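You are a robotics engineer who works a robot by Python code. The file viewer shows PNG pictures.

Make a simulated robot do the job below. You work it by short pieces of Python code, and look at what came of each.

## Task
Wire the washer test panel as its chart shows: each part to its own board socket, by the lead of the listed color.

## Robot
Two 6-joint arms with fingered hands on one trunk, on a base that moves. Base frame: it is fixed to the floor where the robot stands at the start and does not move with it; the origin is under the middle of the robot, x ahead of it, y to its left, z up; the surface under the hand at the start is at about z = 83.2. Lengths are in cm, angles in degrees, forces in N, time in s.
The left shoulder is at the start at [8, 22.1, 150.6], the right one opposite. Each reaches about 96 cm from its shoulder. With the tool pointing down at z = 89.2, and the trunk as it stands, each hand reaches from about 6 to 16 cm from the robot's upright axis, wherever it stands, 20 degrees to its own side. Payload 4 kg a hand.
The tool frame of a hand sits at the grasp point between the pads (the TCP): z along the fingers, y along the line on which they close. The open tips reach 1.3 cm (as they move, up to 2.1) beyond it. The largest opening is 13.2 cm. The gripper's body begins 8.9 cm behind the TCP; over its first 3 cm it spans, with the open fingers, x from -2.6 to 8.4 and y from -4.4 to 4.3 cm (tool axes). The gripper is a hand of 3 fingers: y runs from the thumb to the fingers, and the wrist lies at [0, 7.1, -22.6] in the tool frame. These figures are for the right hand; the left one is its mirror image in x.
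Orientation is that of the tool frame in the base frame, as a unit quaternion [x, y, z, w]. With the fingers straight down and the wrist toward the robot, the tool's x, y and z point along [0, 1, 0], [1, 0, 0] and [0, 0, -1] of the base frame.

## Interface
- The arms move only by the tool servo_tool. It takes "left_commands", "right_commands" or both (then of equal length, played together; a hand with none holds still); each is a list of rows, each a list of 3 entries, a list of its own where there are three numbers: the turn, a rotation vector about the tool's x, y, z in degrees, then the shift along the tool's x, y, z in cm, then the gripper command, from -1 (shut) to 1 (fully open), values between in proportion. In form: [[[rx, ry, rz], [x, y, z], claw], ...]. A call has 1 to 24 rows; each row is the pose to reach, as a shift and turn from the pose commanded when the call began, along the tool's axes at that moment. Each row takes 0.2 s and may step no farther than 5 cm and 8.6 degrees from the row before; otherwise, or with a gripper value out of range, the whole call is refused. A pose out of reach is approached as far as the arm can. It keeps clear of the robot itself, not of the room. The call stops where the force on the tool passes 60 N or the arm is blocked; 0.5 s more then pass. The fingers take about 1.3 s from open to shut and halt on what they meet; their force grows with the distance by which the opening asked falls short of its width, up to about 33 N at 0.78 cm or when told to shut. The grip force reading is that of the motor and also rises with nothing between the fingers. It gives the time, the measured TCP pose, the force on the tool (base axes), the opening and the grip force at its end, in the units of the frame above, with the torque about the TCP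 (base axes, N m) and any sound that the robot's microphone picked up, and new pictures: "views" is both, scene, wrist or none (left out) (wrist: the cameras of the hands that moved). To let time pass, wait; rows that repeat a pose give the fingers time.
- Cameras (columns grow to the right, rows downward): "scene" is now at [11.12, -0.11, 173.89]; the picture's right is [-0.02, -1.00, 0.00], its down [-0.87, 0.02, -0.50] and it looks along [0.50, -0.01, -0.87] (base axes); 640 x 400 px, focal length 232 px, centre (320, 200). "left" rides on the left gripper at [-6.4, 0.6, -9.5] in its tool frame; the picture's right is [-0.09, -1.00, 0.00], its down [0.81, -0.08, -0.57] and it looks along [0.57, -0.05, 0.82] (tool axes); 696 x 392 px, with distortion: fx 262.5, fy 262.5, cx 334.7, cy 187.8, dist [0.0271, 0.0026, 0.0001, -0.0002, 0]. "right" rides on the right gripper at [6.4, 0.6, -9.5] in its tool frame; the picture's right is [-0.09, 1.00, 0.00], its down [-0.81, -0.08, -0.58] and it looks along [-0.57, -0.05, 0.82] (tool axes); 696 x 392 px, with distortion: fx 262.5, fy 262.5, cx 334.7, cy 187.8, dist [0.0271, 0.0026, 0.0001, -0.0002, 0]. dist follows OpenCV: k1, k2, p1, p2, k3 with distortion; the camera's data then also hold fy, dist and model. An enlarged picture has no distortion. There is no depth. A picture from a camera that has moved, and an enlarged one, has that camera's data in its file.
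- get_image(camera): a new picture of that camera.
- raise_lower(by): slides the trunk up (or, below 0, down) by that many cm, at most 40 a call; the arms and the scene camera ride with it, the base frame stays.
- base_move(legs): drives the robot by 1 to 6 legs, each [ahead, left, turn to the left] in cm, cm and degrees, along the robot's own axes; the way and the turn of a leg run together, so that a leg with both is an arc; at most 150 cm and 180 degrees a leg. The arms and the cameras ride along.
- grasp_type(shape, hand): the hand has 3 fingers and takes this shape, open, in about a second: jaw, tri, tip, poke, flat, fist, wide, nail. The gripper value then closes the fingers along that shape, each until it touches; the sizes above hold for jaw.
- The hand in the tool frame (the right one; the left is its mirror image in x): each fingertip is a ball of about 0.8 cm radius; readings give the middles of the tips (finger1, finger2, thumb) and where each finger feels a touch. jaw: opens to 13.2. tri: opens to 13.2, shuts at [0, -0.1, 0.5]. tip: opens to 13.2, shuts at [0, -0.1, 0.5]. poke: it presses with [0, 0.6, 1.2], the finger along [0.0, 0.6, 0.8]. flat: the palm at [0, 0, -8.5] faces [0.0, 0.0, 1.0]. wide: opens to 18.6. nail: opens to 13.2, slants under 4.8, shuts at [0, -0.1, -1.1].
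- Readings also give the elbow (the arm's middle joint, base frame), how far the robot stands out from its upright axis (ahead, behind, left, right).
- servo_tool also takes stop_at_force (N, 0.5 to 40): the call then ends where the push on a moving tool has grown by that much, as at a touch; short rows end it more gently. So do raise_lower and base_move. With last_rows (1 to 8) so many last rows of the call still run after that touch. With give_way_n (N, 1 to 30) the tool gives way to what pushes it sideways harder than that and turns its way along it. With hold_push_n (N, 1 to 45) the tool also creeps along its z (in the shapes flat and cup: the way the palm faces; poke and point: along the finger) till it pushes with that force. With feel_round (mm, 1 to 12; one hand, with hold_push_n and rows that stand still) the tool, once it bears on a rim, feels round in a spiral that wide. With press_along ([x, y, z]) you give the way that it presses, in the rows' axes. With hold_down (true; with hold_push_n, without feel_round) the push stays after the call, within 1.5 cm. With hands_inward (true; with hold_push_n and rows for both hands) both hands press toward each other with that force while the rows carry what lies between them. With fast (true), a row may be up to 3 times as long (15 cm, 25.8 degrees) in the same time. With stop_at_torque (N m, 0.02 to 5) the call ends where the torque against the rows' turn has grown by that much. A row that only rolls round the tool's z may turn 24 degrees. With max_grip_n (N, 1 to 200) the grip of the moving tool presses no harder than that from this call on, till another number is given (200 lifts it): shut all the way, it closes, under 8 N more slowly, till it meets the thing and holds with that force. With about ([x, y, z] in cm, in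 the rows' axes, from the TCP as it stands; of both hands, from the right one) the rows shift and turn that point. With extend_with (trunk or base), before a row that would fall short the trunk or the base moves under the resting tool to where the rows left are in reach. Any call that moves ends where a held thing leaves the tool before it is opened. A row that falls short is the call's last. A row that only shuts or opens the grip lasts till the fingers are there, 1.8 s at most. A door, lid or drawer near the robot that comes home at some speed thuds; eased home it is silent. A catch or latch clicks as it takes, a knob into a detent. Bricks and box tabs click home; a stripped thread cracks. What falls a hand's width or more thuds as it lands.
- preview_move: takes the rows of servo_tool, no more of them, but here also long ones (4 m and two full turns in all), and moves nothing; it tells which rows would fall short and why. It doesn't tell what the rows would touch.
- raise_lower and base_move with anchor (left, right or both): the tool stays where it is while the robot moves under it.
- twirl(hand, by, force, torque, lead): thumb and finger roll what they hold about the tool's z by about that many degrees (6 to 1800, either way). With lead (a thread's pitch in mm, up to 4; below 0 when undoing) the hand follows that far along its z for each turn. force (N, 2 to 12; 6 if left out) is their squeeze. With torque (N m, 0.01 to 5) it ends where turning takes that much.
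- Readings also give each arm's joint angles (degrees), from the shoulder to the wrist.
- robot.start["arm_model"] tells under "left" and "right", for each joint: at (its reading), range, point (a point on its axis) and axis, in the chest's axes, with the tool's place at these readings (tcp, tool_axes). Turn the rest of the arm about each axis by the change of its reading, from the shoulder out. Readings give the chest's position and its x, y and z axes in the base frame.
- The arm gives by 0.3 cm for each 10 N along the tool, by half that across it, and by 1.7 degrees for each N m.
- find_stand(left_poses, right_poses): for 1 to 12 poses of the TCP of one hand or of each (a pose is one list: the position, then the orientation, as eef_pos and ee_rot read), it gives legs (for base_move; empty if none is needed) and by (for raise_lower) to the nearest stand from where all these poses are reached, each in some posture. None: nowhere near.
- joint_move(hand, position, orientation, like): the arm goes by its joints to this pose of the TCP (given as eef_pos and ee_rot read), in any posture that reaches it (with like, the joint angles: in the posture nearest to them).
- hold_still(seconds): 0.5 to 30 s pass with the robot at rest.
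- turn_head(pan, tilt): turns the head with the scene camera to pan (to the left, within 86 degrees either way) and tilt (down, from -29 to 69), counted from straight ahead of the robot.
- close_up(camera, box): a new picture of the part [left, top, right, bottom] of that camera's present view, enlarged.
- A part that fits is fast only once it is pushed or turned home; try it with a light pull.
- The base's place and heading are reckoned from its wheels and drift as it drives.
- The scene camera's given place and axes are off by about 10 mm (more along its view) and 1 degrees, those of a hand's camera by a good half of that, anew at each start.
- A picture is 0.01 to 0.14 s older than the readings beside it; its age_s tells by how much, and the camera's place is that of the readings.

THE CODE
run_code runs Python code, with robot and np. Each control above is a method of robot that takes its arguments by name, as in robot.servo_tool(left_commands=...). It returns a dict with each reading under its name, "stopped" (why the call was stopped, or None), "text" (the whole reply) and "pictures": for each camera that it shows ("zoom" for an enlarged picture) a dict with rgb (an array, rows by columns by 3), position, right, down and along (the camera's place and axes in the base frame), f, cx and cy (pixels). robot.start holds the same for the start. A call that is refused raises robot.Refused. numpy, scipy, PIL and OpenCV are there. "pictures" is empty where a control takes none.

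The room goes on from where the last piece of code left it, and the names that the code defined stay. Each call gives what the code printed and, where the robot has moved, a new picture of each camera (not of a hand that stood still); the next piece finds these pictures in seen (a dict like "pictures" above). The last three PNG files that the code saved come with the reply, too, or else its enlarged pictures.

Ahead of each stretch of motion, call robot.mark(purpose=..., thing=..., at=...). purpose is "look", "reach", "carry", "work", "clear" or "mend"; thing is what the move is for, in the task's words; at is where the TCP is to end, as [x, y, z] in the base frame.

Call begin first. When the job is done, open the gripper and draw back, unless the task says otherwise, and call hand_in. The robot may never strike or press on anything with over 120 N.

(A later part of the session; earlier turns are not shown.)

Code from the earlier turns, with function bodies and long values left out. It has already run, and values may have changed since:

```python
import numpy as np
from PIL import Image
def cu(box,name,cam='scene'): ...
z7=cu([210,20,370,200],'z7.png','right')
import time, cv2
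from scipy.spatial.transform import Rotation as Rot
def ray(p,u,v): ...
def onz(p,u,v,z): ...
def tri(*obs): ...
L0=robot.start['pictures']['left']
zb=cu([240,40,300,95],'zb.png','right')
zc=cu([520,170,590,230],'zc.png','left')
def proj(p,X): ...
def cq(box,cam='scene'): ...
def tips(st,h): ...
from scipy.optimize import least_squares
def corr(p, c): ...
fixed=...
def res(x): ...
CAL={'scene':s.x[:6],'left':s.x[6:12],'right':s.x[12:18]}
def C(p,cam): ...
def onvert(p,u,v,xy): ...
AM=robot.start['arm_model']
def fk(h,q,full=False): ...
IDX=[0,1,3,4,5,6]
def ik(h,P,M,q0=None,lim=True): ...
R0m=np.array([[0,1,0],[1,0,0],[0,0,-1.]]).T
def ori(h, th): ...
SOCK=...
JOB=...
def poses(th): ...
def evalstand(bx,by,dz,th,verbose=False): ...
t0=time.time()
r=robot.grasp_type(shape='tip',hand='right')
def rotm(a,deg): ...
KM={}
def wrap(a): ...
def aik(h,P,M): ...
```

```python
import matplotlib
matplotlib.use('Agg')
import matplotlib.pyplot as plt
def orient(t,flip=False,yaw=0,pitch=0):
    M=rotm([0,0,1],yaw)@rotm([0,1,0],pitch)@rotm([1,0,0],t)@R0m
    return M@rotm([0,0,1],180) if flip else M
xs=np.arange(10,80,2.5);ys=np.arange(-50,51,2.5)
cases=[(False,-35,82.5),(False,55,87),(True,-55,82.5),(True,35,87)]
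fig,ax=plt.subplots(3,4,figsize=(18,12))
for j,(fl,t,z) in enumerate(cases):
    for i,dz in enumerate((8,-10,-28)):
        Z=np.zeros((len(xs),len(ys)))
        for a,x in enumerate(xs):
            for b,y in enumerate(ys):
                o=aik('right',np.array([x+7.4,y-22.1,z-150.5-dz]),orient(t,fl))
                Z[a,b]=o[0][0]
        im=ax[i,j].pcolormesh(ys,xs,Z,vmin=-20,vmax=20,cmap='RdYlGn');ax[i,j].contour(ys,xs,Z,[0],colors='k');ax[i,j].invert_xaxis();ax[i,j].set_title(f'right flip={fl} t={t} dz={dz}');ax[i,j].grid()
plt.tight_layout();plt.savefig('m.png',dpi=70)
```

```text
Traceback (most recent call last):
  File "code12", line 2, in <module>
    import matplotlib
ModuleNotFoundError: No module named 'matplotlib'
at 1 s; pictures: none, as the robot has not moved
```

```python
def orient(t,flip=False,yaw=0,pitch=0):
    M=rotm([0,0,1],yaw)@rotm([0,1,0],pitch)@rotm([1,0,0],t)@R0m
    return M@rotm([0,0,1],180) if flip else M
xs=np.arange(70,9,-5);ys=np.arange(50,-51,-5)
cases=[(False,-35,82.5),(False,55,87),(True,-55,82.5),(True,35,87)]
def ch(m,q):
    if m<0: return '.'
    return str(min(9,int(m/3)))
for dz in (8,-5,-18,-32):
    print('dz',dz,' columns y=+50..-50 rel. to right shoulder; cases',cases)
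    for x in xs:
        s='%3d '%x
        for fl,t,z in cases:
            for y in ys:
                o=aik('right',np.array([x+7.4,y-22.1,z-150.5-dz]),orient(t,fl));s+=ch(o[0][0],o[0][1])
            s+=' | '
        print(s)
```

```text
dz 8  columns y=+50..-50 rel. to right shoulder; cases [(False, -35, 82.5), (False, 55, 87), (True, -55, 82.5), (True, 35, 87)]
 70 ..................... | ..................... | ..................... | ..................... | 
 65 ..................... | ..................... | ..................... | ..................... | 
 60 ..................... | ..................... | ..................... | ..................... | 
 55 ..................... | ..................... | ..................... | ......0000........... | 
 50 ..................... | ..................... | ..................... | ...0123333210........ | 
 45 ..................... | ..................... | ..................... | ..133566665421....... | 
 40 ..................... | ..................... | ............00000.... | .14564899987531...... | 
 35 ...........0000...... | ..................... | ..........01233221... | 1468937999997531..... | 
 30 .........123333210... | ...01222100.......... | .........0234444321.. | 36899669999997520.... | 
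 25 .......021122355420.. | .0134421............. | ........023556665431. | 47999959999999741.... | 
 20 ......02111123576420. | 02456420............. | ........1356777765420 | 68999969999999852.... | 
 15 ......221011246886420 | 14578520.....0....... | .......02457788876431 | 699999999999987630... | 
 10 .....1321111357998641 | 35789630............. | .......02467888876531 | 777889978987655530... | 
dz -5  columns y=+50..-50 rel. to right shoulder; cases [(False, -35, 82.5), (False, 55, 87), (True, -55, 82.5), (True, 35, 87)]
 70 ..................... | ..................... | ..................... | ..................... | 
 65 ..................... | ..................... | ..................... | .....011110.......... | 
 60 ..................... | ..................... | ..................... | ..022455554310....... | 
 55 ..................... | ..................... | ..........01222210... | .14542467887531...... | 
 50 ..................... | ..................... | ........023456655421. | 2579633578999742..... | 
 45 ..............0210... | ...010............... | .......03567899887531 | 58998435689999752.... | 
 40 ...............0231.. | .1331................ | ......035799999999864 | 899996257899999741... | 
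 35 .....0.........013520 | 24420................ | .....0358999999999886 | 9999973578999999730.. | 
 30 ...............013553 | 56531................ | .....1478999999996998 | 9999994579999987751.. | 
 25 ...............024575 | 87531................ | ....03556899999999999 | 9999996589998765553.. | 
 20 ...0...........135688 | 997520............... | ....13334689999999999 | 99999995899865433440. | 
 15 ..............0246899 | 998641............... | ....11112357998999999 | 99999974688643222231. | 
 10 ..0...........2578999 | 999962............... | ....10...012576899877 | 77788864464210000011. | 
dz -18  columns y=+50..-50 rel. to right shoulder; cases [(False, -35, 82.5), (False, 55, 87), (True, -55, 82.5), (True, 35, 87)]
 70 ..................... | ..................... | ..................... | ...012333321......... | 
 65 ..................... | ..................... | ..........022333210.. | .02453345665420...... | 
 60 ..................... | ..................... | ........1346677765320 | 2468643356788641..... | 
 55 ................0.... | ...0................. | ......025789999998653 | 58997533467899752.... | 
 50 .................01.. | .11.................. | .....0368999999986897 | 999986434678999852... | 
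 45 ..................020 | 320.................. | ....03699999999977999 | 9999975346789887751.. | 
 40 ..................013 | 420.................. | ....26778999999869999 | 99999853568987666640. | 
 35 ..................013 | 421.................. | ...144567899999879999 | 99998763577876544452. | 
 30 ..................023 | 531.................. | ...323345799999889999 | 99986543455754332234. | 
 25 ..................124 | 6420................. | ..0111123579888799999 | 998654322345422111121 | 
 20 .................0235 | 7542................. | ..1....01247776679999 | 997532111124200...002 | 
 15 ................02346 | 87531................ | ..........14666678999 | 996431000011........1 | 
 10 ...............024567 | 99863................ | ............243567877 | 7764210..0........... | 
dz -32  columns y=+50..-50 rel. to right shoulder; cases [(False, -35, 82.5), (False, 55, 87), (True, -55, 82.5), (True, 35, 87)]
 70 ..................... | ..................... | .........12344544310. | .0245433456532....... | 
 65 ..................... | ..................... | .......13578999876642 | 2468764345678641..... | 
 60 ..................... | ..................... | ......257999999768986 | 68998754456788852.... | 
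 55 ...................0. | 00................... | ....03699999998789999 | 999997654567777763... | 
 50 ....................1 | 1.................... | ....36778999998799999 | 9999987545765555552.. | 
 45 ..................... | 1.................... | ...244567899998899999 | 99999876465544333441. | 
 40 ..................... | 1.................... | ..1333345688877789999 | 99986544454332222223. | 
 35 ..................... | 10................... | ..1111234576555567899 | 998643211232210000112 | 
 30 ..................... | 20................... | .00..0012354322335689 | 985320....010......01 | 
 25 ....................0 | 310.................. | ........0232100123579 | 86420......0......... | 
 20 ....................0 | 421.................. | ..........11....01358 | 7520................. | 
 15 ...................01 | 5420................. | ...........0.....0247 | 641.................. | 
 10 ..................012 | 6531................. | .................0246 | 541.................. |
at 1 s; pictures: none, as the robot has not moved
```

```python
def chest(bx,by,yaw,dz):
    Rz=rotm([0,0,1],yaw);return np.array([bx,by,0])+Rz@np.array([0.8,0,150.5+dz]),Rz
def sols(h,P,M,ch):
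    c,Rz=ch
    return aik(h,Rz.T@(np.array(P,float)-c),Rz.T@M)
def follow(h,path,ch):
    best=(-99,None)
    S=[sols(h,P,M,ch) for P,M in path]
    if any(s[0][1] is None for s in S): return (min(s[0][0] for s in S),None)
    for sg in(1,-1):
        qs=np.array([[o[1] for o in s if o[1][5]*sg>=0][0] if any(o[1][5]*sg>=0 for o in s) else s[0][1] for s in S])
        qs=np.degrees(np.unwrap(np.radians(qs),axis=0));rg=KM[h]['rg']
        m=np.minimum(qs-rg[:,0],rg[:,1]-qs)[:,IDX].min();m=min(m,3*min(s[0][2] for s in S),np.abs(qs[:,5]).min()-8)
        if m>best[0]: best=(m,qs)
    return best
def leadpath(n,h,th=55):
    sl,sr,x,yl,yr=JOB[n];s=1 if h=='left' else -1
    p0=np.array([x,yl if s>0 else yr,82.5]);p1=np.array([*SOCK[sl if s>0 else sr],87])
    path=[(p0,orient(s*th,True))]
    for a in np.linspace(0,1,5): path.append((p0+(p1-p0)*a+[0,0,7],orient(s*(th-90*a),True)))
    path.append((p1,orient(s*(th-90),True)))
    return path
LP={(n,h):leadpath(n,h) for n in JOB for h in('left','right')}
t0=time.time();RES={}
import itertools
for bx,by,yaw,dz in itertools.product((0,10),(-30,-15,0,15,30,45),(0,),(-15,-28,-40)):
    yaw=-np.degrees(np.arctan2(by-7,60-bx))*0.7
    c=chest(bx,by,yaw,dz)
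    m=[[follow(h,LP[n,h],c)[0] for h in('left','right')] for n in JOB]
    print(bx,by,round(yaw),dz,' '.join('%s:%3d/%3d'%(n[:3],*v) for n,v in zip(JOB,m)))
print(time.time()-t0)
```

```text
0 -30 22 -15 pur:-11/  0 yel:-17/-60 ora: -1/-57 blu:-29/-49 whi:-27/  3 bla:-35/  9 red:-42/  9 gre:  3/-51 bro:  0/-54
0 -30 22 -28 pur:  0/ -8 yel: -5/-46 ora: -1/-42 blu:-18/-34 whi:-10/ -9 bla:-23/ -2 red:-31/ -4 gre: -8/-36 bro:-11/-39
0 -30 22 -40 pur:  0/-12 yel:  0/-37 ora: -9/-33 blu:-13/-25 whi:-17/-19 bla:-18/ -6 red:-26/ -4 gre:-16/-27 bro:-20/-30
0 -15 14 -15 pur:-24/  1 yel:  8/-32 ora: -7/-28 blu: -5/-18 whi: -7/  5 bla: -1/  2 red:-14/  1 gre:-12/-21 bro:-16/-24
0 -15 14 -28 pur:-11/-17 yel: -3/-16 ora:-18/-11 blu: -4/ -1 whi:-24/-16 bla: -7/-11 red: -2/-14 gre:-22/ -4 bro:-25/ -8
0 -15 14 -40 pur:-19/-20 yel:-12/ -6 ora:-25/ -1 blu:-11/ -6 whi:-30/-33 bla: -3/-11 red: -6/-14 gre:-30/ -3 bro:-33/ -4
0 0 5 -15 pur: -6/ -8 yel: -6/ -8 ora:-23/ -3 blu:-10/  7 whi:  9/ -8 bla:-25/ -8 red:-23/ -9 gre:-27/  3 bro:-31/-11
0 0 5 -28 pur: -7/-32 yel:-18/  8 ora:-31/  4 blu:-20/  0 whi:-10/-30 bla:-12/-22 red: -8/-26 gre:-35/  2 bro:-35/  0
0 0 5 -40 pur:-32/-31 yel:-27/ -6 ora:-36/ -9 blu:-26/-14 whi:-33/-38 bla:-19/-22 red:-20/-25 gre:-38/-12 bro:-34/-12
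0 15 -5 -15 pur: -4/-18 yel:-10/  5 ora: -9/-24 blu: -6/ -3 whi:  7/ -6 bla:-11/-31 red: -2/-27 gre: -6/-14 bro: -8/-26
0 15 -5 -28 pur:  5/-26 yel:-30/ -6 ora:-29/ -9 blu:-32/ -9 whi:  0/-18 bla:  0/-35 red:  4/-34 gre:-25/ -9 bro:-22/-12
0 15 -5 -40 pur: -9/-32 yel:-38/-37 ora:-28/-19 blu:-36/-34 whi:-15/-27 bla:-12/-35 red: -9/-39 gre:-25/-26 bro:-22/-19
0 30 -15 -15 pur:-28/  0 yel:  0/-12 ora:  1/-15 blu:  5/-20 whi:-17/  9 bla:-23/-15 red:-27/-11 gre:  3/ -6 bro:  1/ -2
0 30 -15 -28 pur:-11/-12 yel:-32/-16 ora:-17/ -3 blu:-16/-14 whi:  0/ -3 bla: -7/-25 red:-10/-22 gre:-13/ -7 bro:-10/ -6
0 30 -15 -40 pur: -1/-19 yel:-32/-27 ora:-17/ -5 blu:-26/-21 whi: -6/-12 bla: -4/-32 red:  0/-29 gre:-13/-11 bro:-10/ -2
0 45 -23 -15 pur:-56/-20 yel:  9/-37 ora:  9/-43 blu:  3/ -7 whi:-48/-18 bla:-54/  0 red:-56/  4 gre:  7/-30 bro: 10/-36
0 45 -23 -28 pur:-41/ -8 yel: -9/ -5 ora: -8/-33 blu: -9/  1 whi:-32/ -6 bla:-39/-11 red:-42/ -7 gre: -4/-19 bro: -1/-25
0 45 -23 -40 pur:-32/ -3 yel:-18/-12 ora: -8/-28 blu:-16/ -4 whi:-23/  0 bla:-30/-19 red:-33/-15 gre: -7/-14 bro: -5/-20
10 -30 26 -15 pur:-38/  5 yel:  0/-48 ora:  3/-46 blu: -9/-42 whi:-19/ -9 bla:-19/ -3 red:-23/  0 gre:  0/-43 bro: -3/-44
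10 -30 26 -28 pur:  0/ -6 yel: 10/-33 ora: -8/-31 blu:  3/-26 whi:-15/-15 bla: -6/ -9 red:-11/ -6 gre:-12/-27 bro:-15/-29
10 -30 26 -40 pur: -8/ -8 yel:  1/-24 ora:-17/-21 blu:  0/-16 whi:-23/-18 bla: -1/-14 red: -5/-12 gre:-14/-18 bro:-25/-19
10 -15 17 -15 pur:-19/  4 yel:  5/-19 ora:-11/-16 blu:  0/-10 whi: -2/  1 bla:-39/  9 red:-35/  6 gre:-14/-12 bro:-18/-14
10 -15 17 -28 pur:-15/-16 yel: -7/ -2 ora:-22/ -1 blu:-11/-11 whi:-18/-12 bla:-24/ -5 red: -7/ -7 gre:-25/ -8 bro:-29/ -4
10 -15 17 -40 pur:-25/-16 yel:-18/ -4 ora:-31/ -7 blu:-19/-16 whi:-36/-31 bla: -9/-15 red:-11/-15 gre:-36/-13 bro:-38/-17
10 0 6 -15 pur: -3/ -5 yel: -7/  5 ora:-27/ -1 blu:-15/ -3 whi:  4/ -3 bla:-24/  0 red:-15/ -3 gre:-30/  0 bro:-35/-13
10 0 6 -28 pur:-10/-28 yel:-21/  2 ora:-35/  0 blu:-25/-10 whi:-10/-19 bla:-10/-17 red: -9/-21 gre:-37/ -7 bro:-32/ -4
10 0 6 -40 pur:-38/-28 yel:-34/-13 ora:-40/-14 blu:-33/-18 whi:-32/-45 bla:-26/-17 red:-27/-21 gre:-38/-17 bro:-33/-17
10 15 -6 -15 pur:  9/-23 yel: -8/  9 ora: -4/-16 blu:  0/  0 whi: -3/ -7 bla:-12/-35 red:  0/-30 gre:  1/ -7 bro: -1/-25
10 15 -6 -28 pur:  1/-31 yel:-33/ -8 ora:-25/ -9 blu:-19/ -9 whi:-10/-21 bla: -6/-33 red: -2/-37 gre:-20/ -9 bro:-16/-11
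10 15 -6 -40 pur:-15/-37 yel:-45/-37 ora:-25/-26 blu:-36/-39 whi:-18/-33 bla:-18/-34 red:-15/-39 gre:-21/-32 bro:-17/-25
10 30 -17 -15 pur:-15/ -8 yel:  3/ -7 ora:  5/-36 blu:  0/-15 whi: -8/  5 bla:-13/-17 red:-16/-13 gre:  6/-24 bro:  7/-40
10 30 -17 -28 pur:  0/-18 yel:-17/-25 ora:-12/ -6 blu:-12/-18 whi:-11/ -7 bla: -6/-28 red: -3/-25 gre: -7/-19 bro: -4/ -7
10 30 -17 -40 pur: -5/-26 yel:-31/-33 ora:-12/-10 blu:-23/-27 whi:-16/-18 bla:-17/-37 red: -9/-35 gre:-16/-19 bro:-14/ -8
10 45 -26 -15 pur:-44/  1 yel:  6/-24 ora:  2/-24 blu:-10/-33 whi:-40/  0 bla:-44/ -2 red:-46/  0 gre: -5/-10 bro: -1/-20
10 45 -26 -28 pur:-29/ -2 yel:-10/-10 ora: -4/-12 blu:-15/ -3 whi:-24/ 11 bla:-29/-15 red:-31/-11 gre:-11/  2 bro: -7/ -8
10 45 -26 -40 pur:-19/-10 yel:-14/-19 ora:-11/ -7 blu:-15/-12 whi:-14/  1 bla:-19/-15 red:-21/-21 gre:-15/ -1 bro:-13/ -2
2.664168357849121
at 1 s; pictures: none, as the robot has not moved
```

```python
for st_ in [(5,7,0,-20),(12,7,0,-12)]:
    c=chest(*st_);print('stand',st_)
    for n in JOB:
        for h in('left','right'):
            p=LP[n,h];s=''
            for P,M in(p[0],p[-1]):
                o=sols(h,P,M,c)
                if o[0][1] is None: s+=' FAR %.1f |'%o[0][2]
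                else: s+=' '+str(o[0][1][[0,1,3]].round().astype(int))+' '.join('%s m%d'%(a[1][4:].round().astype(int),a[0]) for a in o)+' |'
            print(n[:3],h[0],s)
```

```text
stand (5, 7, 0, -20)
pur l  [-52  26  65][116  96  26] m19 [ -64  -96 -154] m17 | [-1 15 98][-153   69   15] m11 [  27  -69 -165] m7 |
pur r  [-10  -6 106][126  65  -3] m38 [-54 -65 177] m-4 | [-10  27  80][  22  -61 -160] m12 [-158   61   20] m5 |
yel l  [ -7  -5 105][127  62  -5] m36 [-53 -62 175] m-2 | [ 14  10 105][-144   78    4] m20 [  36  -78 -176] m-3 |
yel r  [-52  31  57][116  95  29] m16 [ -64  -95 -151] m16 | [-16  18  94][  16  -63 -152] m20 [-164   63   28] m0 |
ora l  [ -8 -10 111][127  62  -5] m36 [-53 -62 175] m-3 | [-11  17  96][  20  -65 -156] m15 [-160   65   24] m3 |
ora r  [-55  26  64][116  99  28] m16 [ -64  -99 -152] m16 | [ 9 27 80][-145   70    3] m18 [  35  -70 -177] m-5 |
blu l  [-11 -26 123][124  63   1] m24 [ -56  -63 -179] m-7 | [ 0 26 82][-151   65   11] m12 [  29  -65 -169] m3 |
blu r  [-65  17  78][116 109  28] m5 [ -64 -109 -152] m5 | [-7 16 97][  23  -67 -160] m11 [-157   67   20] m7 |
whi l  [-63  15  81][115 108  26] m6 [ -65 -108 -154] m6 | [-20  20  91][  13  -62 -148] m24 [-167   62   32] m-3 |
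whi r  [-15 -24 122][123  67   3] m25 [ -57  -67 -177] m-5 | [ 13   9 106][-144   78    5] m19 [  36  -78 -175] m-3 |
bla l  [-59  21  73][116 104  27] m11 [ -64 -104 -153] m11 | [25 14 99][-138   84   -5] m26 [ 42 -84 175] m-2 |
bla r  [-10 -18 117][125  64  -2] m30 [-55 -64 178] m-5 | [-20  11 103][  12  -65 -146] m25 [-168   65   34] m-4 |
red l  [-56  24  68][116 100  27] m14 [ -64 -100 -153] m14 | [10 27 80][-145   70    2] m19 [  35  -70 -178] m-5 |
red r  [ -9 -13 113][126  63  -4] m34 [-54 -63 176] m-4 | [-15  10 106][  16  -67 -151] m20 [-164   67   29] m0 |
gre l  [-10 -20 119][125  63  -2] m28 [-55 -63 178] m-6 | [-15   9 106][  16  -67 -152] m20 [-164   67   28] m0 |
gre r  [-61  20  74][116 106  27] m9 [ -64 -106 -153] m9 | [ 0 26 82][-151   65   12] m12 [  29  -65 -168] m3 |
bro l  [ -9 -15 115][126  63  -4] m32 [-54 -63 176] m-4 | [-20  11 104][  12  -65 -147] m25 [-168   65   33] m-3 |
bro r  [-58  23  70][116 102  27] m12 [ -64 -102 -153] m12 | [ 25  14 100][-138   84   -5] m26 [ 42 -84 175] m-3 |
stand (12, 7, 0, -12)
pur l  [-58  21  59][118  96  38] m17 [ -62  -96 -142] m17 | [ -1   2 101][-151   61   10] m13 [  29  -61 -170] m2 |
pur r  [-13 -16 102][118  59  12] m45 [ -62  -59 -168] m4 | [-11  14  86][  22  -54 -161] m10 [-158   54   19] m6 |
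yel l  [ -9 -15 101][119  55  10] m44 [ -61  -55 -170] m1 | [ 16  -3 107][-140   71   -5] m23 [ 40 -71 175] m-2 |
yel r  [-58  26  51][118  95  41] m12 [ -62  -95 -139] m12 | [-19   6  97][  15  -54 -152] m20 [-165   54   28] m0 |
ora l  [-10 -20 105][118  56  11] m41 [ -62  -56 -169] m3 | [-13   4  99][  20  -56 -158] m13 [-160   56   22] m4 |
ora r  [-61  22  57][119  99  41] m15 [ -61  -99 -139] m15 | [11 14 86][-142   64   -3] m21 [ 38 -65 177] m-5 |
blu l  [-17 -35 114][114  59  21] m31 [ -66  -59 -159] m13 | [ 0 13 87][-149   59    7] m14 [  31  -59 -173] m0 |
blu r  [-72  15  68][121 110  43] m4 [ -59 -110 -137] m4 | [ -8   3 100][-156   58   16] m8 [  24  -58 -164] m8 |
whi l  [-71  12  72][120 110  42] m5 [ -60 -110 -138] m5 | [-23   8  95][  11  -52 -146] m25 [-169   52   34] m-5 |
whi r  [-22 -33 113][114  64  23] m32 [ -66  -64 -157] m14 | [ 16  -4 107][-141   71   -5] m23 [ 39 -71 175] m-3 |
bla l  [-66  17  65][120 105  41] m10 [ -60 -105 -139] m10 | [ 30   3 101][-135   79  -15] m29 [ 45 -79 165] m7 |
bla r  [-14 -27 110][116  58  16] m37 [ -64  -58 -164] m8 | [-24  -1 104][  10  -54 -145] m27 [-170   54   35] m-6 |
red l  [-63  20  61][119 101  40] m13 [ -61 -101 -140] m13 | [11 14 85][-142   65   -3] m21 [ 38 -65 177] m-4 |
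red r  [-12 -22 107][118  57  13] m40 [ -62  -57 -167] m5 | [-18  -3 107][  15  -55 -152] m20 [-165   55   28] m0 |
gre l  [-13 -30 111][116  58  17] m35 [ -64  -58 -163] m9 | [-18  -3 107][  16  -55 -152] m19 [-164   55   28] m0 |
gre r  [-68  17  65][120 107  42] m8 [ -60 -107 -138] m8 | [ 0 13 88][-149   59    8] m14 [  31  -59 -172] m0 |
bro l  [-11 -25 109][117  57  14] m38 [ -63  -57 -166] m5 | [-24  -1 105][  10  -54 -145] m26 [-170   54   35] m-5 |
bro r  [-65  19  62][119 103  41] m12 [ -61 -103 -139] m12 | [ 29   2 101][-135   79  -15] m29 [ 45 -79 165] m6 |
at 1 s; pictures: none, as the robot has not moved
```

```python
def sheet(h,P,M,c):
    o=[a for a in sols(h,P,M,c) if a[1] is None or a[1][4]+a[1][6]<0]
    return o[0] if o else (-50,None,0)
GR=dict(R=['purple','red','black','white'],L=['yellow','orange','brown','green','blue'])
def gm(g,st_,verbose=False):
    c=chest(*st_);w=[]
    for n in GR[g]:
        for h in('left','right'):
            p=LP[n,h];s=''
            for P,M in(p[0],p[-1],p[-2]):
                m,q,_=sheet(h,P,M,c);w.append(m)
                s+=' %s m%d'%(None if q is None else q[IDX].round().astype(int),m)
            if verbose: print(n[:3],h[0],s)
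    return min(w)
for g,bys in(('R',(-15,-10,-5,0)),('L',(10,15,20,25,30))):
    out=[]
    for bx,by,dz in itertools.product((0,4,8,12),bys,(-10,-15,-20,-25)):
        out.append((round(gm(g,(bx,by,0,dz)),1),bx,by,dz))
    out.sort(reverse=True);print(g,[tuple(float(a) for a in o) for o in out[:10]])
    gm(g,(out[0][1],out[0][2],0,out[0][3]),True)
```

```text
R [(13.2, 12.0, -15.0, -10.0), (12.0, 12.0, -10.0, -10.0), (11.8, 8.0, 0.0, -10.0), (10.9, 12.0, -10.0, -15.0), (10.7, 8.0, -10.0, -15.0), (10.3, 8.0, -10.0, -10.0), (9.8, 4.0, -10.0, -15.0), (9.6, 8.0, -5.0, -10.0), (9.6, 4.0, 0.0, -10.0), (9.4, 8.0, -15.0, -10.0)]
pur l  [ -38   -6   90  -65  -80 -154] m18 [  28   10   88 -134   74  -18] m29 [  28   12   98 -136   82  -10] m28
pur r  [ -47    2   81  -64  -88 -149] m22 [ -34   30   59    1  -38 -133] m18 [ -34   29   71    0  -50 -133] m28
red l  [ -44   -9   93  -64  -86 -151] m21 [  34   29   59 -131   72  -29] m18 [  34   29   72 -133   80  -20] m28
red r  [ -50   -4   88  -64  -91 -148] m23 [ -44   15   82  -11  -46 -119] m38 [ -44   16   92   -9  -58 -121] m50
bla l  [ -49  -12   96  -64  -90 -148] m23 [  50   26   65 -129   87  -38] m22 [  50   26   77 -129   94  -29] m21
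bla r  [ -54   -7   91  -63  -95 -146] m20 [ -48   20   75  -15  -45 -114] m31 [ -48   20   85  -12  -56 -117] m42
whi l  [ -55  -18  100  -63  -95 -145] m19 [   7    2   97 -144   62    0] m19 [   7    4  107 -147   72    7] m16
whi r  [ -62   -9   93  -62 -102 -143] m13 [ -20   -3  103   15  -51 -151] m20 [ -20   -1  113   13  -63 -148] m24
L [(12.9, 12.0, 30.0, -10.0), (12.8, 12.0, 25.0, -10.0), (11.1, 8.0, 25.0, -10.0), (10.3, 8.0, 15.0, -10.0), (9.8, 12.0, 20.0, -10.0), (9.8, 8.0, 25.0, -15.0), (9.6, 12.0, 25.0, -15.0), (9.4, 8.0, 30.0, -15.0), (9.2, 4.0, 25.0, -15.0), (9.1, 12.0, 30.0, -15.0)]
yel l  [ -44    2   81  -64  -86 -150] m21 [ -20   -2  102   14  -51 -150] m21 [ -20    0  112   12  -62 -147] m24
yel r  [ -38   -4   87  -65  -80 -154] m18 [  14    4   96 -141   66   -6] m23 [  14    6  105 -143   75    2] m20
ora l  [ -48   -2   85  -64  -90 -149] m23 [ -39   20   74   -5  -43 -126] m30 [ -39   21   85   -4  -55 -127] m41
ora r  [ -42   -8   91  -64  -84 -152] m20 [  34   30   59 -131   73  -30] m17 [  34   30   71 -133   81  -21] m27
bro l  [ -52   -5   89  -63  -93 -147] m21 [ -48   20   74  -15  -45 -113] m30 [ -48   21   84  -13  -56 -116] m41
bro r  [ -46  -11   95  -64  -87 -150] m22 [  51   26   65 -129   87  -39] m22 [  51   26   76 -129   94  -30] m20
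gre l  [ -57   -8   91  -63  -97 -145] m17 [ -45   15   81  -11  -46 -118] m37 [ -45   16   91  -10  -57 -121] m49
gre r  [ -51  -15   98  -64  -92 -147] m23 [  26   21   72 -134   70  -20] m29 [  26   22   83 -136   78  -12] m27
blu l  [ -62  -10   94  -62 -102 -143] m12 [ -26   22   71    9  -43 -144] m27 [ -26   22   82    8  -54 -142] m29
blu r  [ -57  -18  100  -63  -96 -144] m18 [  24    8   91 -136   72  -15] m28 [  24    9  101 -138   81   -7] m26
at 1 s; pictures: none, as the robot has not moved
```

```python
ST=r
def cur_chest(s): return np.array(s['chest position'],float),np.array(s['chest axes'],float).T
def tcp(s,h): return np.array(s[h+'_eef_pos'],float),Rot.from_quat(s[h+'_ee_rot']).as_matrix()
def chartd(X): return ((81.6+0.215*(X[2]-86.6))-X[0])*0.978
cR=chest(10,-10,0,-12)
tg={'right':(np.array([44,-26,95.]),orient(-50,True)),'left':(np.array([44,8,96.]),orient(0,True))}
for h in tg:
    print(h,[(round(a[0]),a[1].round()) for a in sols(h,*tg[h],cR)])
c0=cur_chest(ST)
for h in tg:
    q1=sheet(h,*tg[h],cR)[1];q0=np.array(ST[h+'_joint angles'])
    for a in np.linspace(0,1,9):
        P,M,pts,_=fk(h,q0+(q1-q0)*a,True);P=c0[0]+c0[1]@P;M=c0[1]@M
        T=[P+M@np.array(t) for t in([0,8.2,1],[0,-8.2,1],[8.4*(1 if h=='right' else -1),0,-9])]
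        print(h,round(a,2),P,'wrist',c0[0]+pts[5],'chart',round(min(chartd(t) for t in T),1),'minz',round(min(t[2] for t in T),1))
```

```text
right [(12, array([-51., -11.,   0., 122., 117., 103.,  12.])), (4, array([ -51.,  -11.,    0.,  122.,  -63., -103., -168.]))]
left [(0, array([ -12.,  -24.,    0.,  147.,   -8.,  -85., -170.])), (-8, array([-12., -24.,   0., 147., 172.,  85.,  10.]))]
right 0.0 [ 66.32 -14.58  98.68] wrist [ 73.53 -14.55 121.51] chart 9.3 minz 97.7
right 0.12 [65.44 -8.95 95.75] wrist [ 70.52  -8.64 119.14] chart 10.4 minz 93.9
right 0.25 [62.17 -4.31 93.74] wrist [ 66.14  -3.51 117.3 ] chart 15.5 minz 91.3
right 0.38 [57.15 -1.52 92.56] wrist [ 60.64   0.57 116.1 ] chart 23.4 minz 90.1
right 0.5 [51.32 -1.01 92.33] wrist [ 54.28   3.42 115.6 ] chart 29.2 minz 90.2
right 0.62 [45.58 -2.75 93.36] wrist [ 47.39   4.91 115.85] chart 32.2 minz 91.8
right 0.75 [40.6  -6.31 95.98] wrist [ 40.29   5.   116.9 ] chart 35.6 minz 95.0
right 0.88 [ 36.67 -11.   100.46] wrist [ 33.33   3.72 118.77] chart 39.2 minz 99.5
right 1.0 [ 33.7  -16.15 106.89] wrist [ 26.8    1.2  121.46] chart 43.0 minz 106.2
left 0.0 [72.56 22.05 99.04] wrist [ 68.01  22.05 122.49] chart 4.6 minz 94.2
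left 0.12 [70.47 17.49 98.71] wrist [ 64.09  20.56 121.49] chart 7.6 minz 93.2
left 0.25 [66.49 13.57 98.93] wrist [ 59.64  19.31 121.03] chart 13.6 minz 92.9
left 0.38 [61.04 10.79 99.43] wrist [ 54.74  18.32 121.12] chart 21.8 minz 93.4
left 0.5 [ 54.74   9.48 100.07] wrist [ 49.47  17.63 121.8 ] chart 26.5 minz 94.5
left 0.62 [ 48.3    9.76 100.93] wrist [ 43.94  17.26 123.08] chart 30.6 minz 96.3
left 0.75 [ 42.37  11.51 102.26] wrist [ 38.24  17.2  124.98] chart 34.8 minz 98.8
left 0.88 [ 37.41  14.43 104.44] wrist [ 32.47  17.46 127.47] chart 39.0 minz 102.3
left 1.0 [ 33.64  18.05 107.86] wrist [ 26.74  18.02 130.56] chart 43.1 minz 106.8
at 1 s; pictures: none, as the robot has not moved
```

```python
print(gm('R',(7,-8,0,-13),True))
cR=chest(7,-8,0,-13)
off=np.array([7,-8,-13.])
tg={'left':(np.array([44,9,96.]),orient(20,True)),'right':(np.array([43,-24,93.]),orient(-55,True))}
PICS=[]
for h in tg:
    m,q1,_=sheet(h,*tg[h],cR);print(h,m,q1)
    P=tg[h][0]-off
    robot.mark(purpose='reach',thing='white lead',at=[float(a) for a in P])
    r=robot.joint_move(hand=h,position=[float(a) for a in P],orientation=[float(a) for a in Rot.from_matrix(tg[h][1]).as_quat()],like=[float(a) for a in q1])
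    print(r['text'])
ST=r
```

```text
pur l  [ -41    6   81  -64  -85 -156] m16 [  17   13   88 -139   70   -7] m24 [  17   16   97 -141   79    0] m22
pur r  [ -34    0   88  -64  -79 -160] m12 [ -25   31   62   10  -43 -146] m20 [ -25   31   73    9  -54 -144] m28
red l  [ -47    3   85  -64  -90 -154] m18 [  25   31   62 -134   69  -20] m20 [  25   31   73 -137   77  -11] m27
red r  [ -36   -6   95  -64  -80 -159] m12 [ -34   14   88    0  -51 -133] m38 [ -34   16   97    0  -62 -133] m39
bla l  [ -50    0   89  -64  -94 -153] m19 [  41   23   75 -131   84  -27] m31 [  41   24   84 -131   91  -19] m23
bla r  [ -39  -10   99  -64  -84 -158] m14 [ -38   18   82   -4  -49 -128] m39 [ -38   20   91   -3  -60 -129] m43
whi l  [ -55   -6   95  -64  -98 -151] m17 [  -3   10   93 -152   60   11] m12 [  -3   12  102 -154   70   17] m9
whi r  [ -47  -14  102  -64  -90 -154] m18 [  -8    3  102   24  -59 -163] m9 [  -8    5  111   22  -70 -158] m14
9.279955188817667
left 2.632428492749426 [ -30.45  -13.18    0.    138.99  -33.61  -94.74 -169.37]
t: 5.9
left_eef_pos: [37.0, 16.96, 108.98]
left_ee_rot: [0.697, -0.696, -0.123, -0.123]
left_contact_force: [-0.2, 0.6, -0.1]
left_ft_torque: [0.02, -0.01, 0.02]
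left_gripper_width: 13.2
left_gripper_force: 0.0
left_shape: jaw
left_fingertips: [[-1.22, 7.39, 0.5], [1.18, 7.4, 0.44], [0.01, -7.37, 0.35]]
left_joint angles: [-30.7, -13.0, 0.0, 139.2, -33.6, -94.9, -169.2]
left_elbow: [4.04, 24.38, 113.12]
right_eef_pos: [66.63, -14.59, 98.58]
right_ee_rot: [0.708, 0.707, -0.001, -0.002]
right_contact_force: [-0.4, 0.4, 1.1]
right_ft_torque: [0.02, 0.01, 0.01]
right_gripper_width: 13.21
right_gripper_force: 0.0
right_shape: tip
right_fingertips: [[1.16, 7.39, 0.51], [-1.22, 7.49, 0.52], [-0.05, -7.47, 0.38]]
right_joint angles: [-6.6, 58.2, 0.0, 16.4, 4.6, -114.4, 7.0]
right_elbow: [41.77, -18.15, 133.83]
trunk travel left (down, up): [-75.8, 8.2]
robot x, y, heading: [-0.22, -0.08, -0.1]
stands out: [79.5, 29.0, 32.2, 30.0]
chest position: [0.42, -0.09, 150.6]
chest axes: [[1.0, 0.0, -0.0026], [0.0, 1.0, -0.0001], [0.0026, 0.0001, 1.0]]
head pan, tilt: [-1.1, 59.8]
right 3.0777310713789348 [ -49.9    -8.61    0.    114.84  -65.79 -100.84 -168.92]
t: 10.9
left_eef_pos: [37.01, 16.97, 108.97]
left_ee_rot: [0.697, -0.696, -0.122, -0.122]
left_contact_force: [-0.2, 0.0, -0.4]
left_ft_torque: [-0.01, -0.01, 0.03]
left_gripper_width: 13.2
left_gripper_force: 0.2
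left_shape: jaw
left_fingertips: [[-1.22, 7.39, 0.5], [1.18, 7.4, 0.44], [0.01, -7.37, 0.35]]
left_joint angles: [-30.4, -12.7, 0.0, 138.9, -33.5, -94.8, -169.4]
left_elbow: [3.93, 24.35, 112.91]
right_eef_pos: [36.0, -15.86, 105.99]
right_ee_rot: [-0.626, 0.628, -0.326, -0.328]
right_contact_force: [-0.6, -0.2, 0.2]
right_ft_torque: [-0.03, -0.01, -0.03]
right_gripper_width: 13.21
right_gripper_force: 0.0
right_shape: tip
right_fingertips: [[1.16, 7.39, 0.51], [-1.22, 7.49, 0.52], [-0.05, -7.47, 0.38]]
right_joint angles: [-49.6, -8.3, 0.0, 114.8, -65.8, -100.8, -169.0]
right_elbow: [6.85, -23.41, 113.09]
trunk travel left (down, up): [-75.8, 8.2]
robot x, y, heading: [-0.22, -0.08, -0.1]
stands out: [45.7, 29.0, 32.1, 32.2]
chest position: [0.24, -0.08, 150.55]
chest axes: [[1.0, 0.0, -0.0011], [0.0, 1.0, -0.0002], [0.0011, 0.0002, 1.0]]
head pan, tilt: [-1.1, 59.8]
at 11 s; pictures: scene, right, left
```

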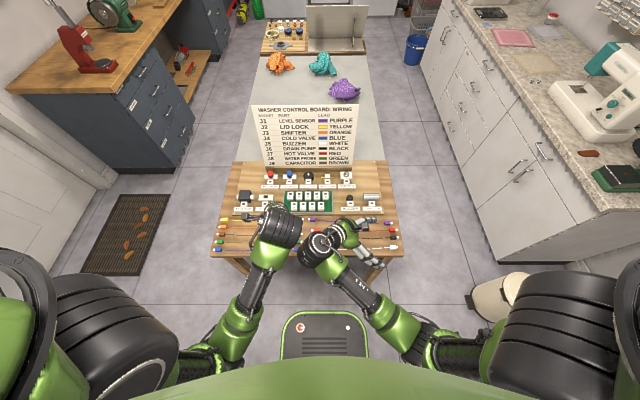

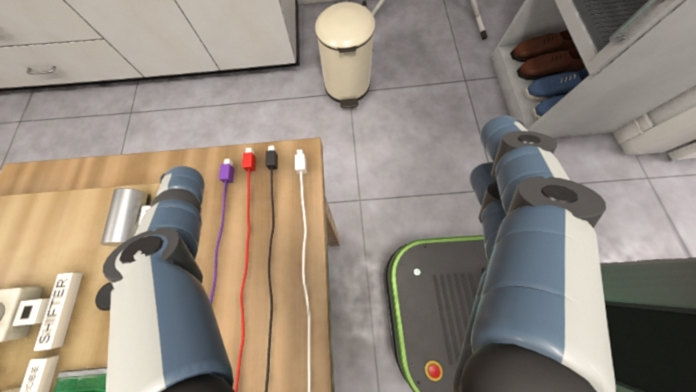

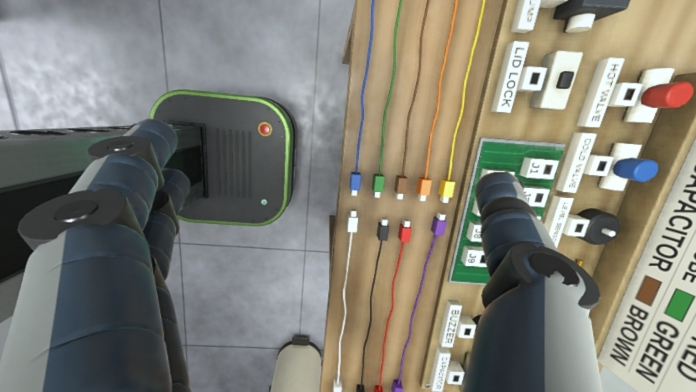

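```python
V1={k:v for k,v in seen.items()};ST1=ST
def save(p,n,sc=1):
    im=p['rgb'] if isinstance(p,dict) else p
    if sc!=1: im=cv2.resize(im,None,fx=sc,fy=sc,interpolation=cv2.INTER_CUBIC)
    Image.fromarray(im).save(n)
c1=cq([245,98,365,173]);save(c1,'a.png',1.5)
s1=cq([220,160,327,227]);s2=cq([295,160,402,227]);save(s1,'b.png',2);save(s2,'c.png',2)
```

```text
at 11 s; pictures: a.png, b.png, c.png
```

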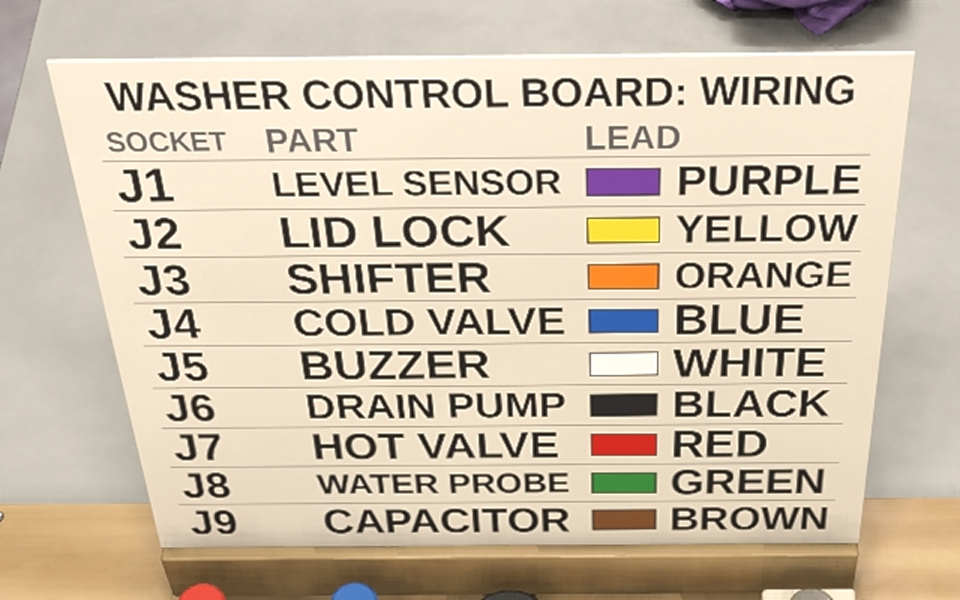

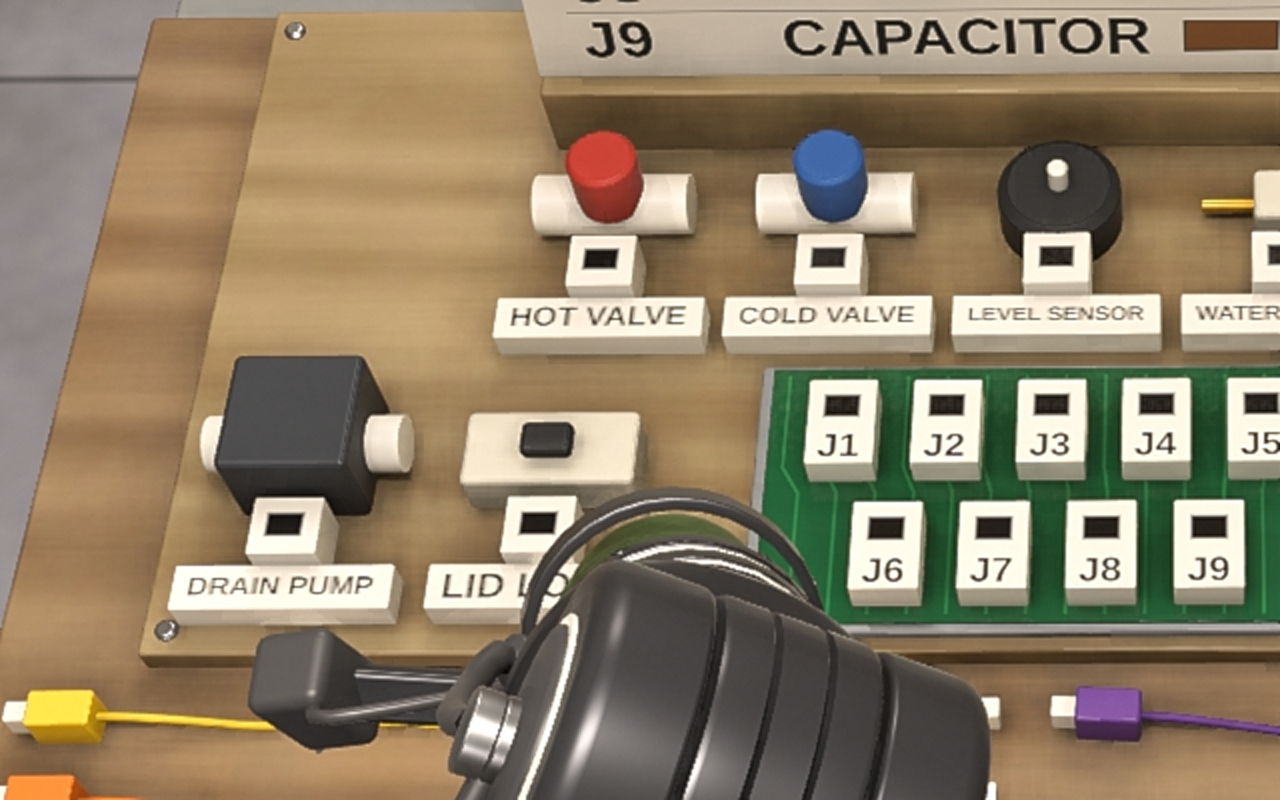

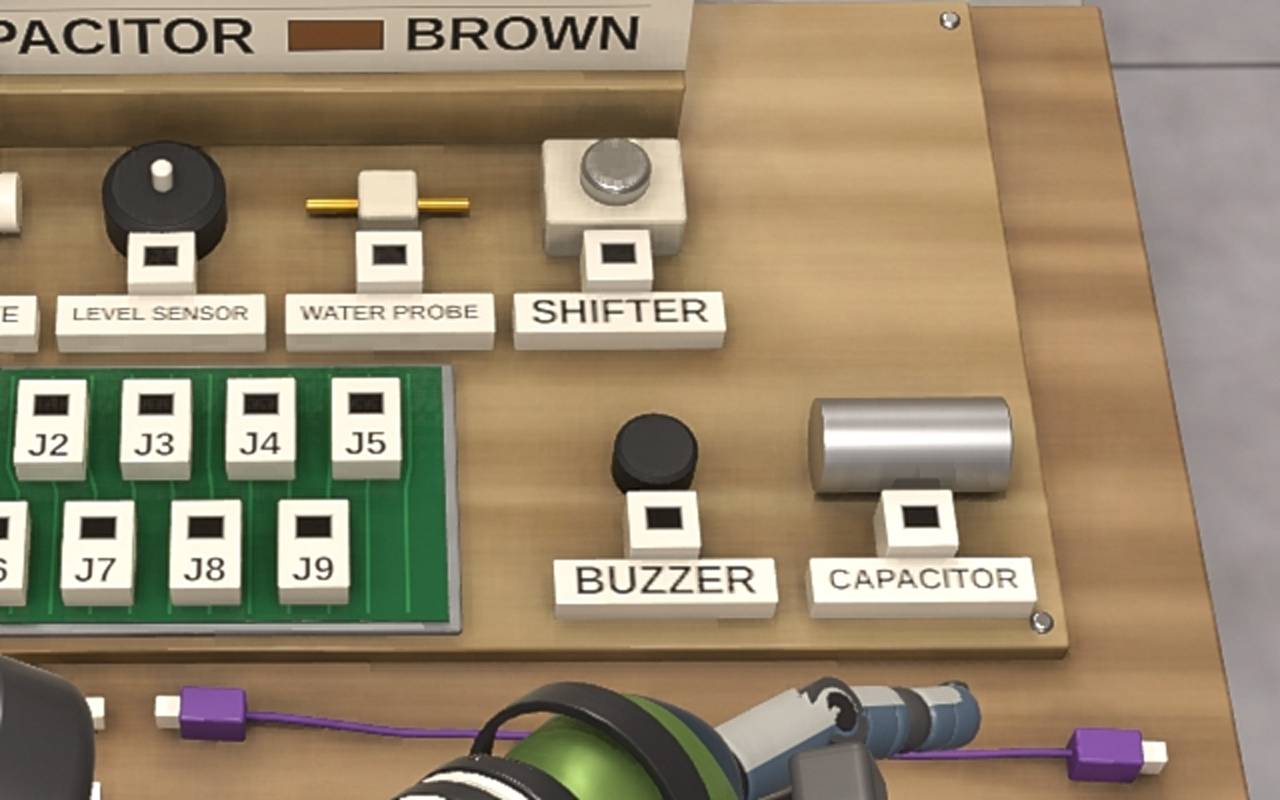

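```python
from scipy import ndimage as ndi
def rect(p,c,w,h,res=0.02,ax=None):
    # top view of plane through c; image up=+x, right=-y
    ex,ey=(np.array([0,-1.,0]),np.array([-1.,0,0])) if ax is None else ax
    a=np.arange(-w/2,w/2+1e-6,res);b=np.arange(-h/2,h/2+1e-6,res)
    X=np.array(c,float)+a[None,:,None]*ex+b[:,None,None]*ey
    uv=proj(p,X.reshape(-1,3)).reshape(len(b),len(a),2).astype(np.float32)-0.5
    im=cv2.remap(p['rgb'],uv[...,0],uv[...,1],cv2.INTER_LINEAR,borderValue=(255,0,255))
    return im,X
def hole(pc,c,rad=1.0,dbg=None):
    im,X=rect(pc,c,2*rad+2.4,2*rad+2.0)
    g=im.astype(float).mean(2);inv=(im[...,0]==255)&(im[...,1]==0)
    # template: dark 1.3x0.92 inside bright 2.1x1.8
    k=np.full((89,105),1.0);k[44-27:44+28,52-36:52+37]=0;k/=k.sum();d=np.zeros_like(k);d[44-21:44+22,52-30:52+31]=1;k-=d/d.sum()
    sc=cv2.filter2D(g,-1,k,borderType=cv2.BORDER_REPLICATE)
    m=np.linalg.norm(X[...,:2]-np.array(c)[:2],axis=2)<=rad;sc[~m]=-999
    i,j=np.unravel_index(sc.argmax(),sc.shape)
    if i<46 or j<54 or i>g.shape[0]-47 or j>g.shape[1]-55: return None
    sub=g[i-40:i+41,j-49:j+50]
    if inv[i-40:i+41,j-49:j+50].any(): return None
    ring=np.ones(sub.shape,bool);ring[8:-8,8:-8]=False
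    hi=np.median(sub[ring]);lo=np.median(sub[25:-25,25:-25])
    if hi-lo<45: return None
    th=lo+0.5*(hi-lo)
    lab,_=ndi.label(sub<th);L=lab[40,49]
    if L==0: return None
    mk=ndi.binary_fill_holes(lab==L)
    ys,xs=np.nonzero(mk);hh=(ys.max()-ys.min()+1)*.02;ww=(xs.max()-xs.min()+1)*.02;fill=mk.sum()*.0004/(hh*ww)
    P=X[i-40:i+41,j-49:j+50][mk].mean(0)
    ok=(1.1<ww<1.65)and(0.75<hh<1.25)and fill>0.82 and np.percentile(sub[ring],3)>th
    return (P,ww,hh,fill) if ok else None
def raw(cam): return robot.get_image(camera=cam)['pictures'][cam]
def zoomat(cam,p,X,half=None,fac=6):
    H,W=p['rgb'].shape[:2];uv=proj(C(p,cam),X)
    w=W/fac;h=H/fac
    l=min(max(uv[0]-w/2,0),W-w);t=min(max(uv[1]-h/2,0),H-h)
    return cq([round(l),round(t),round(l+w),round(t+h)],cam)
def infov(cam,p,X,mg=12):
    pc=C(p,cam);H,W=p['rgb'].shape[:2]
    if (np.array(X)-pc['position'])@pc['along']<2: return False
    u,v=proj(pc,X);return mg<u<W-mg and mg<v<H-mg
ZS=85.26
SK={k:np.array([*v,ZS]) for k,v in SOCK.items()}
def strip(p): return {k:v for k,v in p.items() if k!='rgb'}
OBS=[]
def scan(cam,p,tag,names=None,rad=1.0,fac=5,vb=True):
    out={}
    for n in (names or SK):
        if not infov(cam,p,SK[n]): continue
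        z=zoomat(cam,p,SK[n],fac=fac);zc_=C(z,cam);o=hole(zc_,SK[n],rad)
        if o is None: continue
        uv=proj(zc_,o[0]);OBS.append(dict(cam=cam,p=strip(z),n=n,uv=uv,tag=tag));out[n]=o[0]
        if vb: print(cam,n,o[0]-SK[n],np.round(o[1:],2))
    return out
for cam in('scene','left','right'): scan(cam,V1[cam],'v1')
for cam,p,n in(('right',zb,'BUZ'),('right',z7,'CAP'),('right',z7,'SHIFTER'),('left',zc,'LID'),('left',L0,'COLD'),('left',L0,'HOT')):
    pc=C(p,cam);o=hole(pc,SK[n]);print(cam,n,None if o is None else (o[0]-SK[n],o[1:]))
    if o is not None: OBS.append(dict(cam=cam,p=strip(p),n=n,uv=proj(pc,o[0]),tag='v0'))
save(np.zeros((4,4,3),np.uint8),'a.png')
```

```text
scene J1 [-0.08  0.07  0.  ] [1.3  0.92 0.97]
scene J2 [-0.06  0.05  0.  ] [1.28 0.92 0.98]
scene J3 [-0.05  0.03  0.  ] [1.28 0.92 0.99]
scene J4 [-0.02 -0.    0.  ] [1.3  0.92 0.97]
scene J5 [0.02 0.08 0.  ] [1.3  0.92 0.97]
scene J6 [-0.01 -0.02  0.  ] [1.3  0.92 0.99]
scene J7 [ 0.01 -0.04  0.  ] [1.3  0.92 0.99]
scene J8 [ 0.04 -0.05  0.  ] [1.3  0.94 0.95]
scene J9 [0.06 0.04 0.  ] [1.3  0.9  0.99]
scene HOT [-0.07  0.07  0.  ] [1.3  0.92 0.98]
scene COLD [-0.12  0.02  0.  ] [1.3 0.9 1. ]
scene LEVEL [-0.05  0.08  0.  ] [1.3  0.92 0.99]
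scene WATER [ 0.01 -0.02  0.  ] [1.3  0.92 0.99]
scene SHIFTER [-0.06 -0.    0.  ] [1.3  0.92 0.97]
scene DRAIN [-0.04  0.03  0.  ] [1.32 0.9  0.97]
scene BUZ [ 0.05 -0.04  0.  ] [1.3  0.92 0.99]
scene CAP [-0.03 -0.05  0.  ] [1.28 0.9  0.97]
left J1 [-0.48  0.25  0.  ] [1.32 0.94 0.99]
left J2 [-0.44  0.24  0.  ] [1.3  0.94 1.  ]
left HOT [-0.47  0.25  0.  ] [1.32 0.96 0.99]
left COLD [-0.48  0.22  0.  ] [1.3  0.94 1.  ]
left LEVEL [-0.38  0.29  0.  ] [1.32 0.96 0.98]
left LID [-0.46  0.1   0.  ] [1.3  0.94 1.  ]
left BUZ [-0.25  0.2   0.  ] [1.3  0.92 1.  ]
left CAP [-0.29  0.2   0.  ] [1.3  0.94 0.99]
right SHIFTER [-0.32 -0.1   0.  ] [1.32 0.96 0.97]
right BUZ (array([ 0.06, -0.04,  0.  ]), (np.float64(1.3), np.float64(0.9400000000000001), np.float64(0.9983633387888705)))
right CAP (array([-0.01,  0.02,  0.  ]), (np.float64(1.3), np.float64(0.9400000000000001), np.float64(0.9790507364975449)))
right SHIFTER (array([-0.14, -0.04,  0.  ]), (np.float64(1.3), np.float64(0.9400000000000001), np.float64(0.9797054009819967)))
left LID (array([-0.04, -0.  ,  0.  ]), (np.float64(1.3), np.float64(0.9400000000000001), np.float64(0.999672667757774)))
left COLD (array([-0.08,  0.09,  0.  ]), (np.float64(1.32), np.float64(0.96), np.float64(0.9734848484848484)))
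left HOT (array([-0.08,  0.11,  0.  ]), (np.float64(1.32), np.float64(0.98), np.float64(0.956091527520099)))
at 11 s; pictures: none, as the robot has not moved
```

```python
NS=list(SK)
FIX=[dict(cam=c,p=strip(p),X=X,uv=np.array([u,v]),tag='v0') for c,p,X,u,v in fixed]
FRAME={'v0':0,'v1':0}
def T2(f,X):  # panel (frame 0) -> reported base frame after drive k
    return rotm([0,0,1],f[2])@(np.asarray(X)-np.array([65,7,0]))+np.array([65+f[0],7+f[1],f[3]])
FR={0:np.zeros(4)}
def ba(vb=True,sv=(0.06,0.02)):
    global CAL,SK0,FR
    views=sorted({(o['tag'],o['cam']) for o in OBS});frs=sorted({FRAME[o['tag']] for o in OBS}-{0})
    def unpack(x):
        cal={'scene':x[:6],'left':x[6:12],'right':x[12:18]};i=18
        xy=x[i:i+36].reshape(18,2);i+=36;zJ,zP=x[i:i+2];i+=2
        P={n:np.r_[xy[k],zJ if n[0]=='J' else zP] for k,n in enumerate(NS)}
        dv=dict(zip(views,x[i:i+6*len(views)].reshape(-1,6)));i+=6*len(views)
        fr=dict(zip(frs,x[i:].reshape(-1,4)));fr[0]=np.zeros(4)
        return cal,P,dv,fr
    pre=[]
    for o in OBS:
        p=o['p'];M=np.stack([p['right'],p['down'],p['along']],1).astype(float);U,_,Vt=np.linalg.svd(M);M=U@Vt
        d=M.T@ray(dict(p,right=M[:,0],down=M[:,1],along=M[:,2]),*o['uv'])[1];pre.append((M,np.array(p['position'],float),d[:2]/d[2]))
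    def res(x):
        cal,P,dv,fr=unpack(x);r=[];Rc={}
        for v in views:
            c=cal[v[1]]+dv[v];Rc[v]=(Rot.from_rotvec(np.radians(c[:3])).as_matrix(),c[3:])
        for o,(M,pos,xy) in zip(OBS,pre):
            R,t=Rc[o['tag'],o['cam']];X=T2(fr[FRAME[o['tag']]],P[o['n']])
            d=R.T@(M.T@(X-pos)-t);sg=0.012 if o['cam']=='scene' else 0.008+0.0003*d[2]
            r+=list((d[:2]-xy*d[2])/sg)
        for o in FIX: r+=list((proj(corr(o['p'],cal[o['cam']]),o['X'])-o['uv'])/o['p']['f']/0.003)
        r+=list(x[:6]/1.0)+list(x[6:18]/0.5)
        for v in views: r+=list(dv[v][:3]/sv[0])+list(dv[v][3:]/sv[1])
        for k in frs: r+=list(fr[k]/[2,2,2,0.02])
        r+=[(np.linalg.norm(P['J1']-P['J5'])-16)/0.02,(np.linalg.norm(P['HOT']-P['SHIFTER'])-36)/0.02,(P['J1'][2]-P['HOT'][2])/0.3]
        return np.array(r)
    S0_=globals().get('SK0',SK)
    x0=np.r_[CAL['scene'],CAL['left'],CAL['right'],np.array([S0_[n][:2] for n in NS]).ravel(),S0_['J1'][2],S0_['HOT'][2],np.zeros(6*len(views)),np.array([FR.get(k,np.zeros(4)) for k in frs]).ravel()]
    s=least_squares(res,x0,loss='soft_l1',f_scale=2.5,max_nfev=30)
    cal,P,dv,fr=unpack(s.x);CAL={k:v.copy() for k,v in cal.items()};SK0=P;FR.update(fr)
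    sd=np.sqrt(np.diag(np.linalg.inv(s.jac.T@s.jac)))
    if vb:
        print('cost',round(s.cost,1),'n',len(OBS));print(s.x[:18].reshape(3,6));print('sd',sd[:18].reshape(3,6),sd[[18,19,54,55]])
        print('z',P['J1'][2].round(2),P['HOT'][2].round(2),fr)
    return dv,s
dv,s=ba()
for n in NS: print(n,SK0[n])
for k,v in dv.items(): print(k,v)
```

```text
cost 4.6 n 32
[[ 0.48 -1.25 -0.67 -0.61 -0.3  -0.92]
 [ 0.12 -0.41  0.04  0.14 -0.07  0.06]
 [ 0.09  0.1  -0.07  0.03  0.13 -0.78]]
sd [[0.25 0.24 0.11 0.43 0.43 0.18]
 [0.1  0.12 0.13 0.09 0.1  0.16]
 [0.32 0.3  0.24 0.23 0.19 0.13]] [0.07 0.04 0.17 0.16]
z 85.3 85.31 {0: array([0., 0., 0., 0.])}
J1 [66.67 15.24 85.3 ]
J2 [66.67 11.24 85.3 ]
J3 [66.66  7.23 85.3 ]
J4 [66.66  3.23 85.3 ]
J5 [66.67 -0.77 85.3 ]
J6 [61.27 13.23 85.3 ]
J7 [61.26  9.23 85.3 ]
J8 [61.27  5.23 85.3 ]
J9 [61.27  1.23 85.3 ]
HOT [73.56 25.24 85.31]
COLD [73.55 16.24 85.31]
LEVEL [73.55  7.24 85.31]
WATER [73.55 -1.77 85.31]
SHIFTER [ 73.55 -10.76  85.31]
LID [61.57 26.25 85.31]
DRAIN [61.57 35.74 85.31]
BUZ [ 61.56 -11.76  85.31]
CAP [ 61.56 -21.26  85.31]
('v0', 'left') [-0.    0.   -0.02 -0.   -0.   -0.  ]
('v0', 'right') [ 0. -0. -0. -0.  0. -0.]
('v1', 'left') [ 0.   -0.01  0.02  0.    0.    0.  ]
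('v1', 'right') [ 0.  0. -0.  0.  0.  0.]
('v1', 'scene') [-0.02 -0.02 -0.01 -0.    0.    0.  ]
at 11 s; pictures: none, as the robot has not moved
```

```python
SK={k:v.copy() for k,v in SK0.items()}
pl=cq([335,165,465,245],'left');pr=cq([210,135,326,200],'right');pp=cq([520,40,696,250],'left')
save(pl,'a.png',2);save(pr,'b.png',2);save(pp,'c.png',2)
pl2=cq([335,200,425,250],'left');pv=cq([570,60,696,200],'left');pd=cq([500,0,640,110],'left')
```

```text
at 11 s; pictures: a.png, b.png, c.png
```

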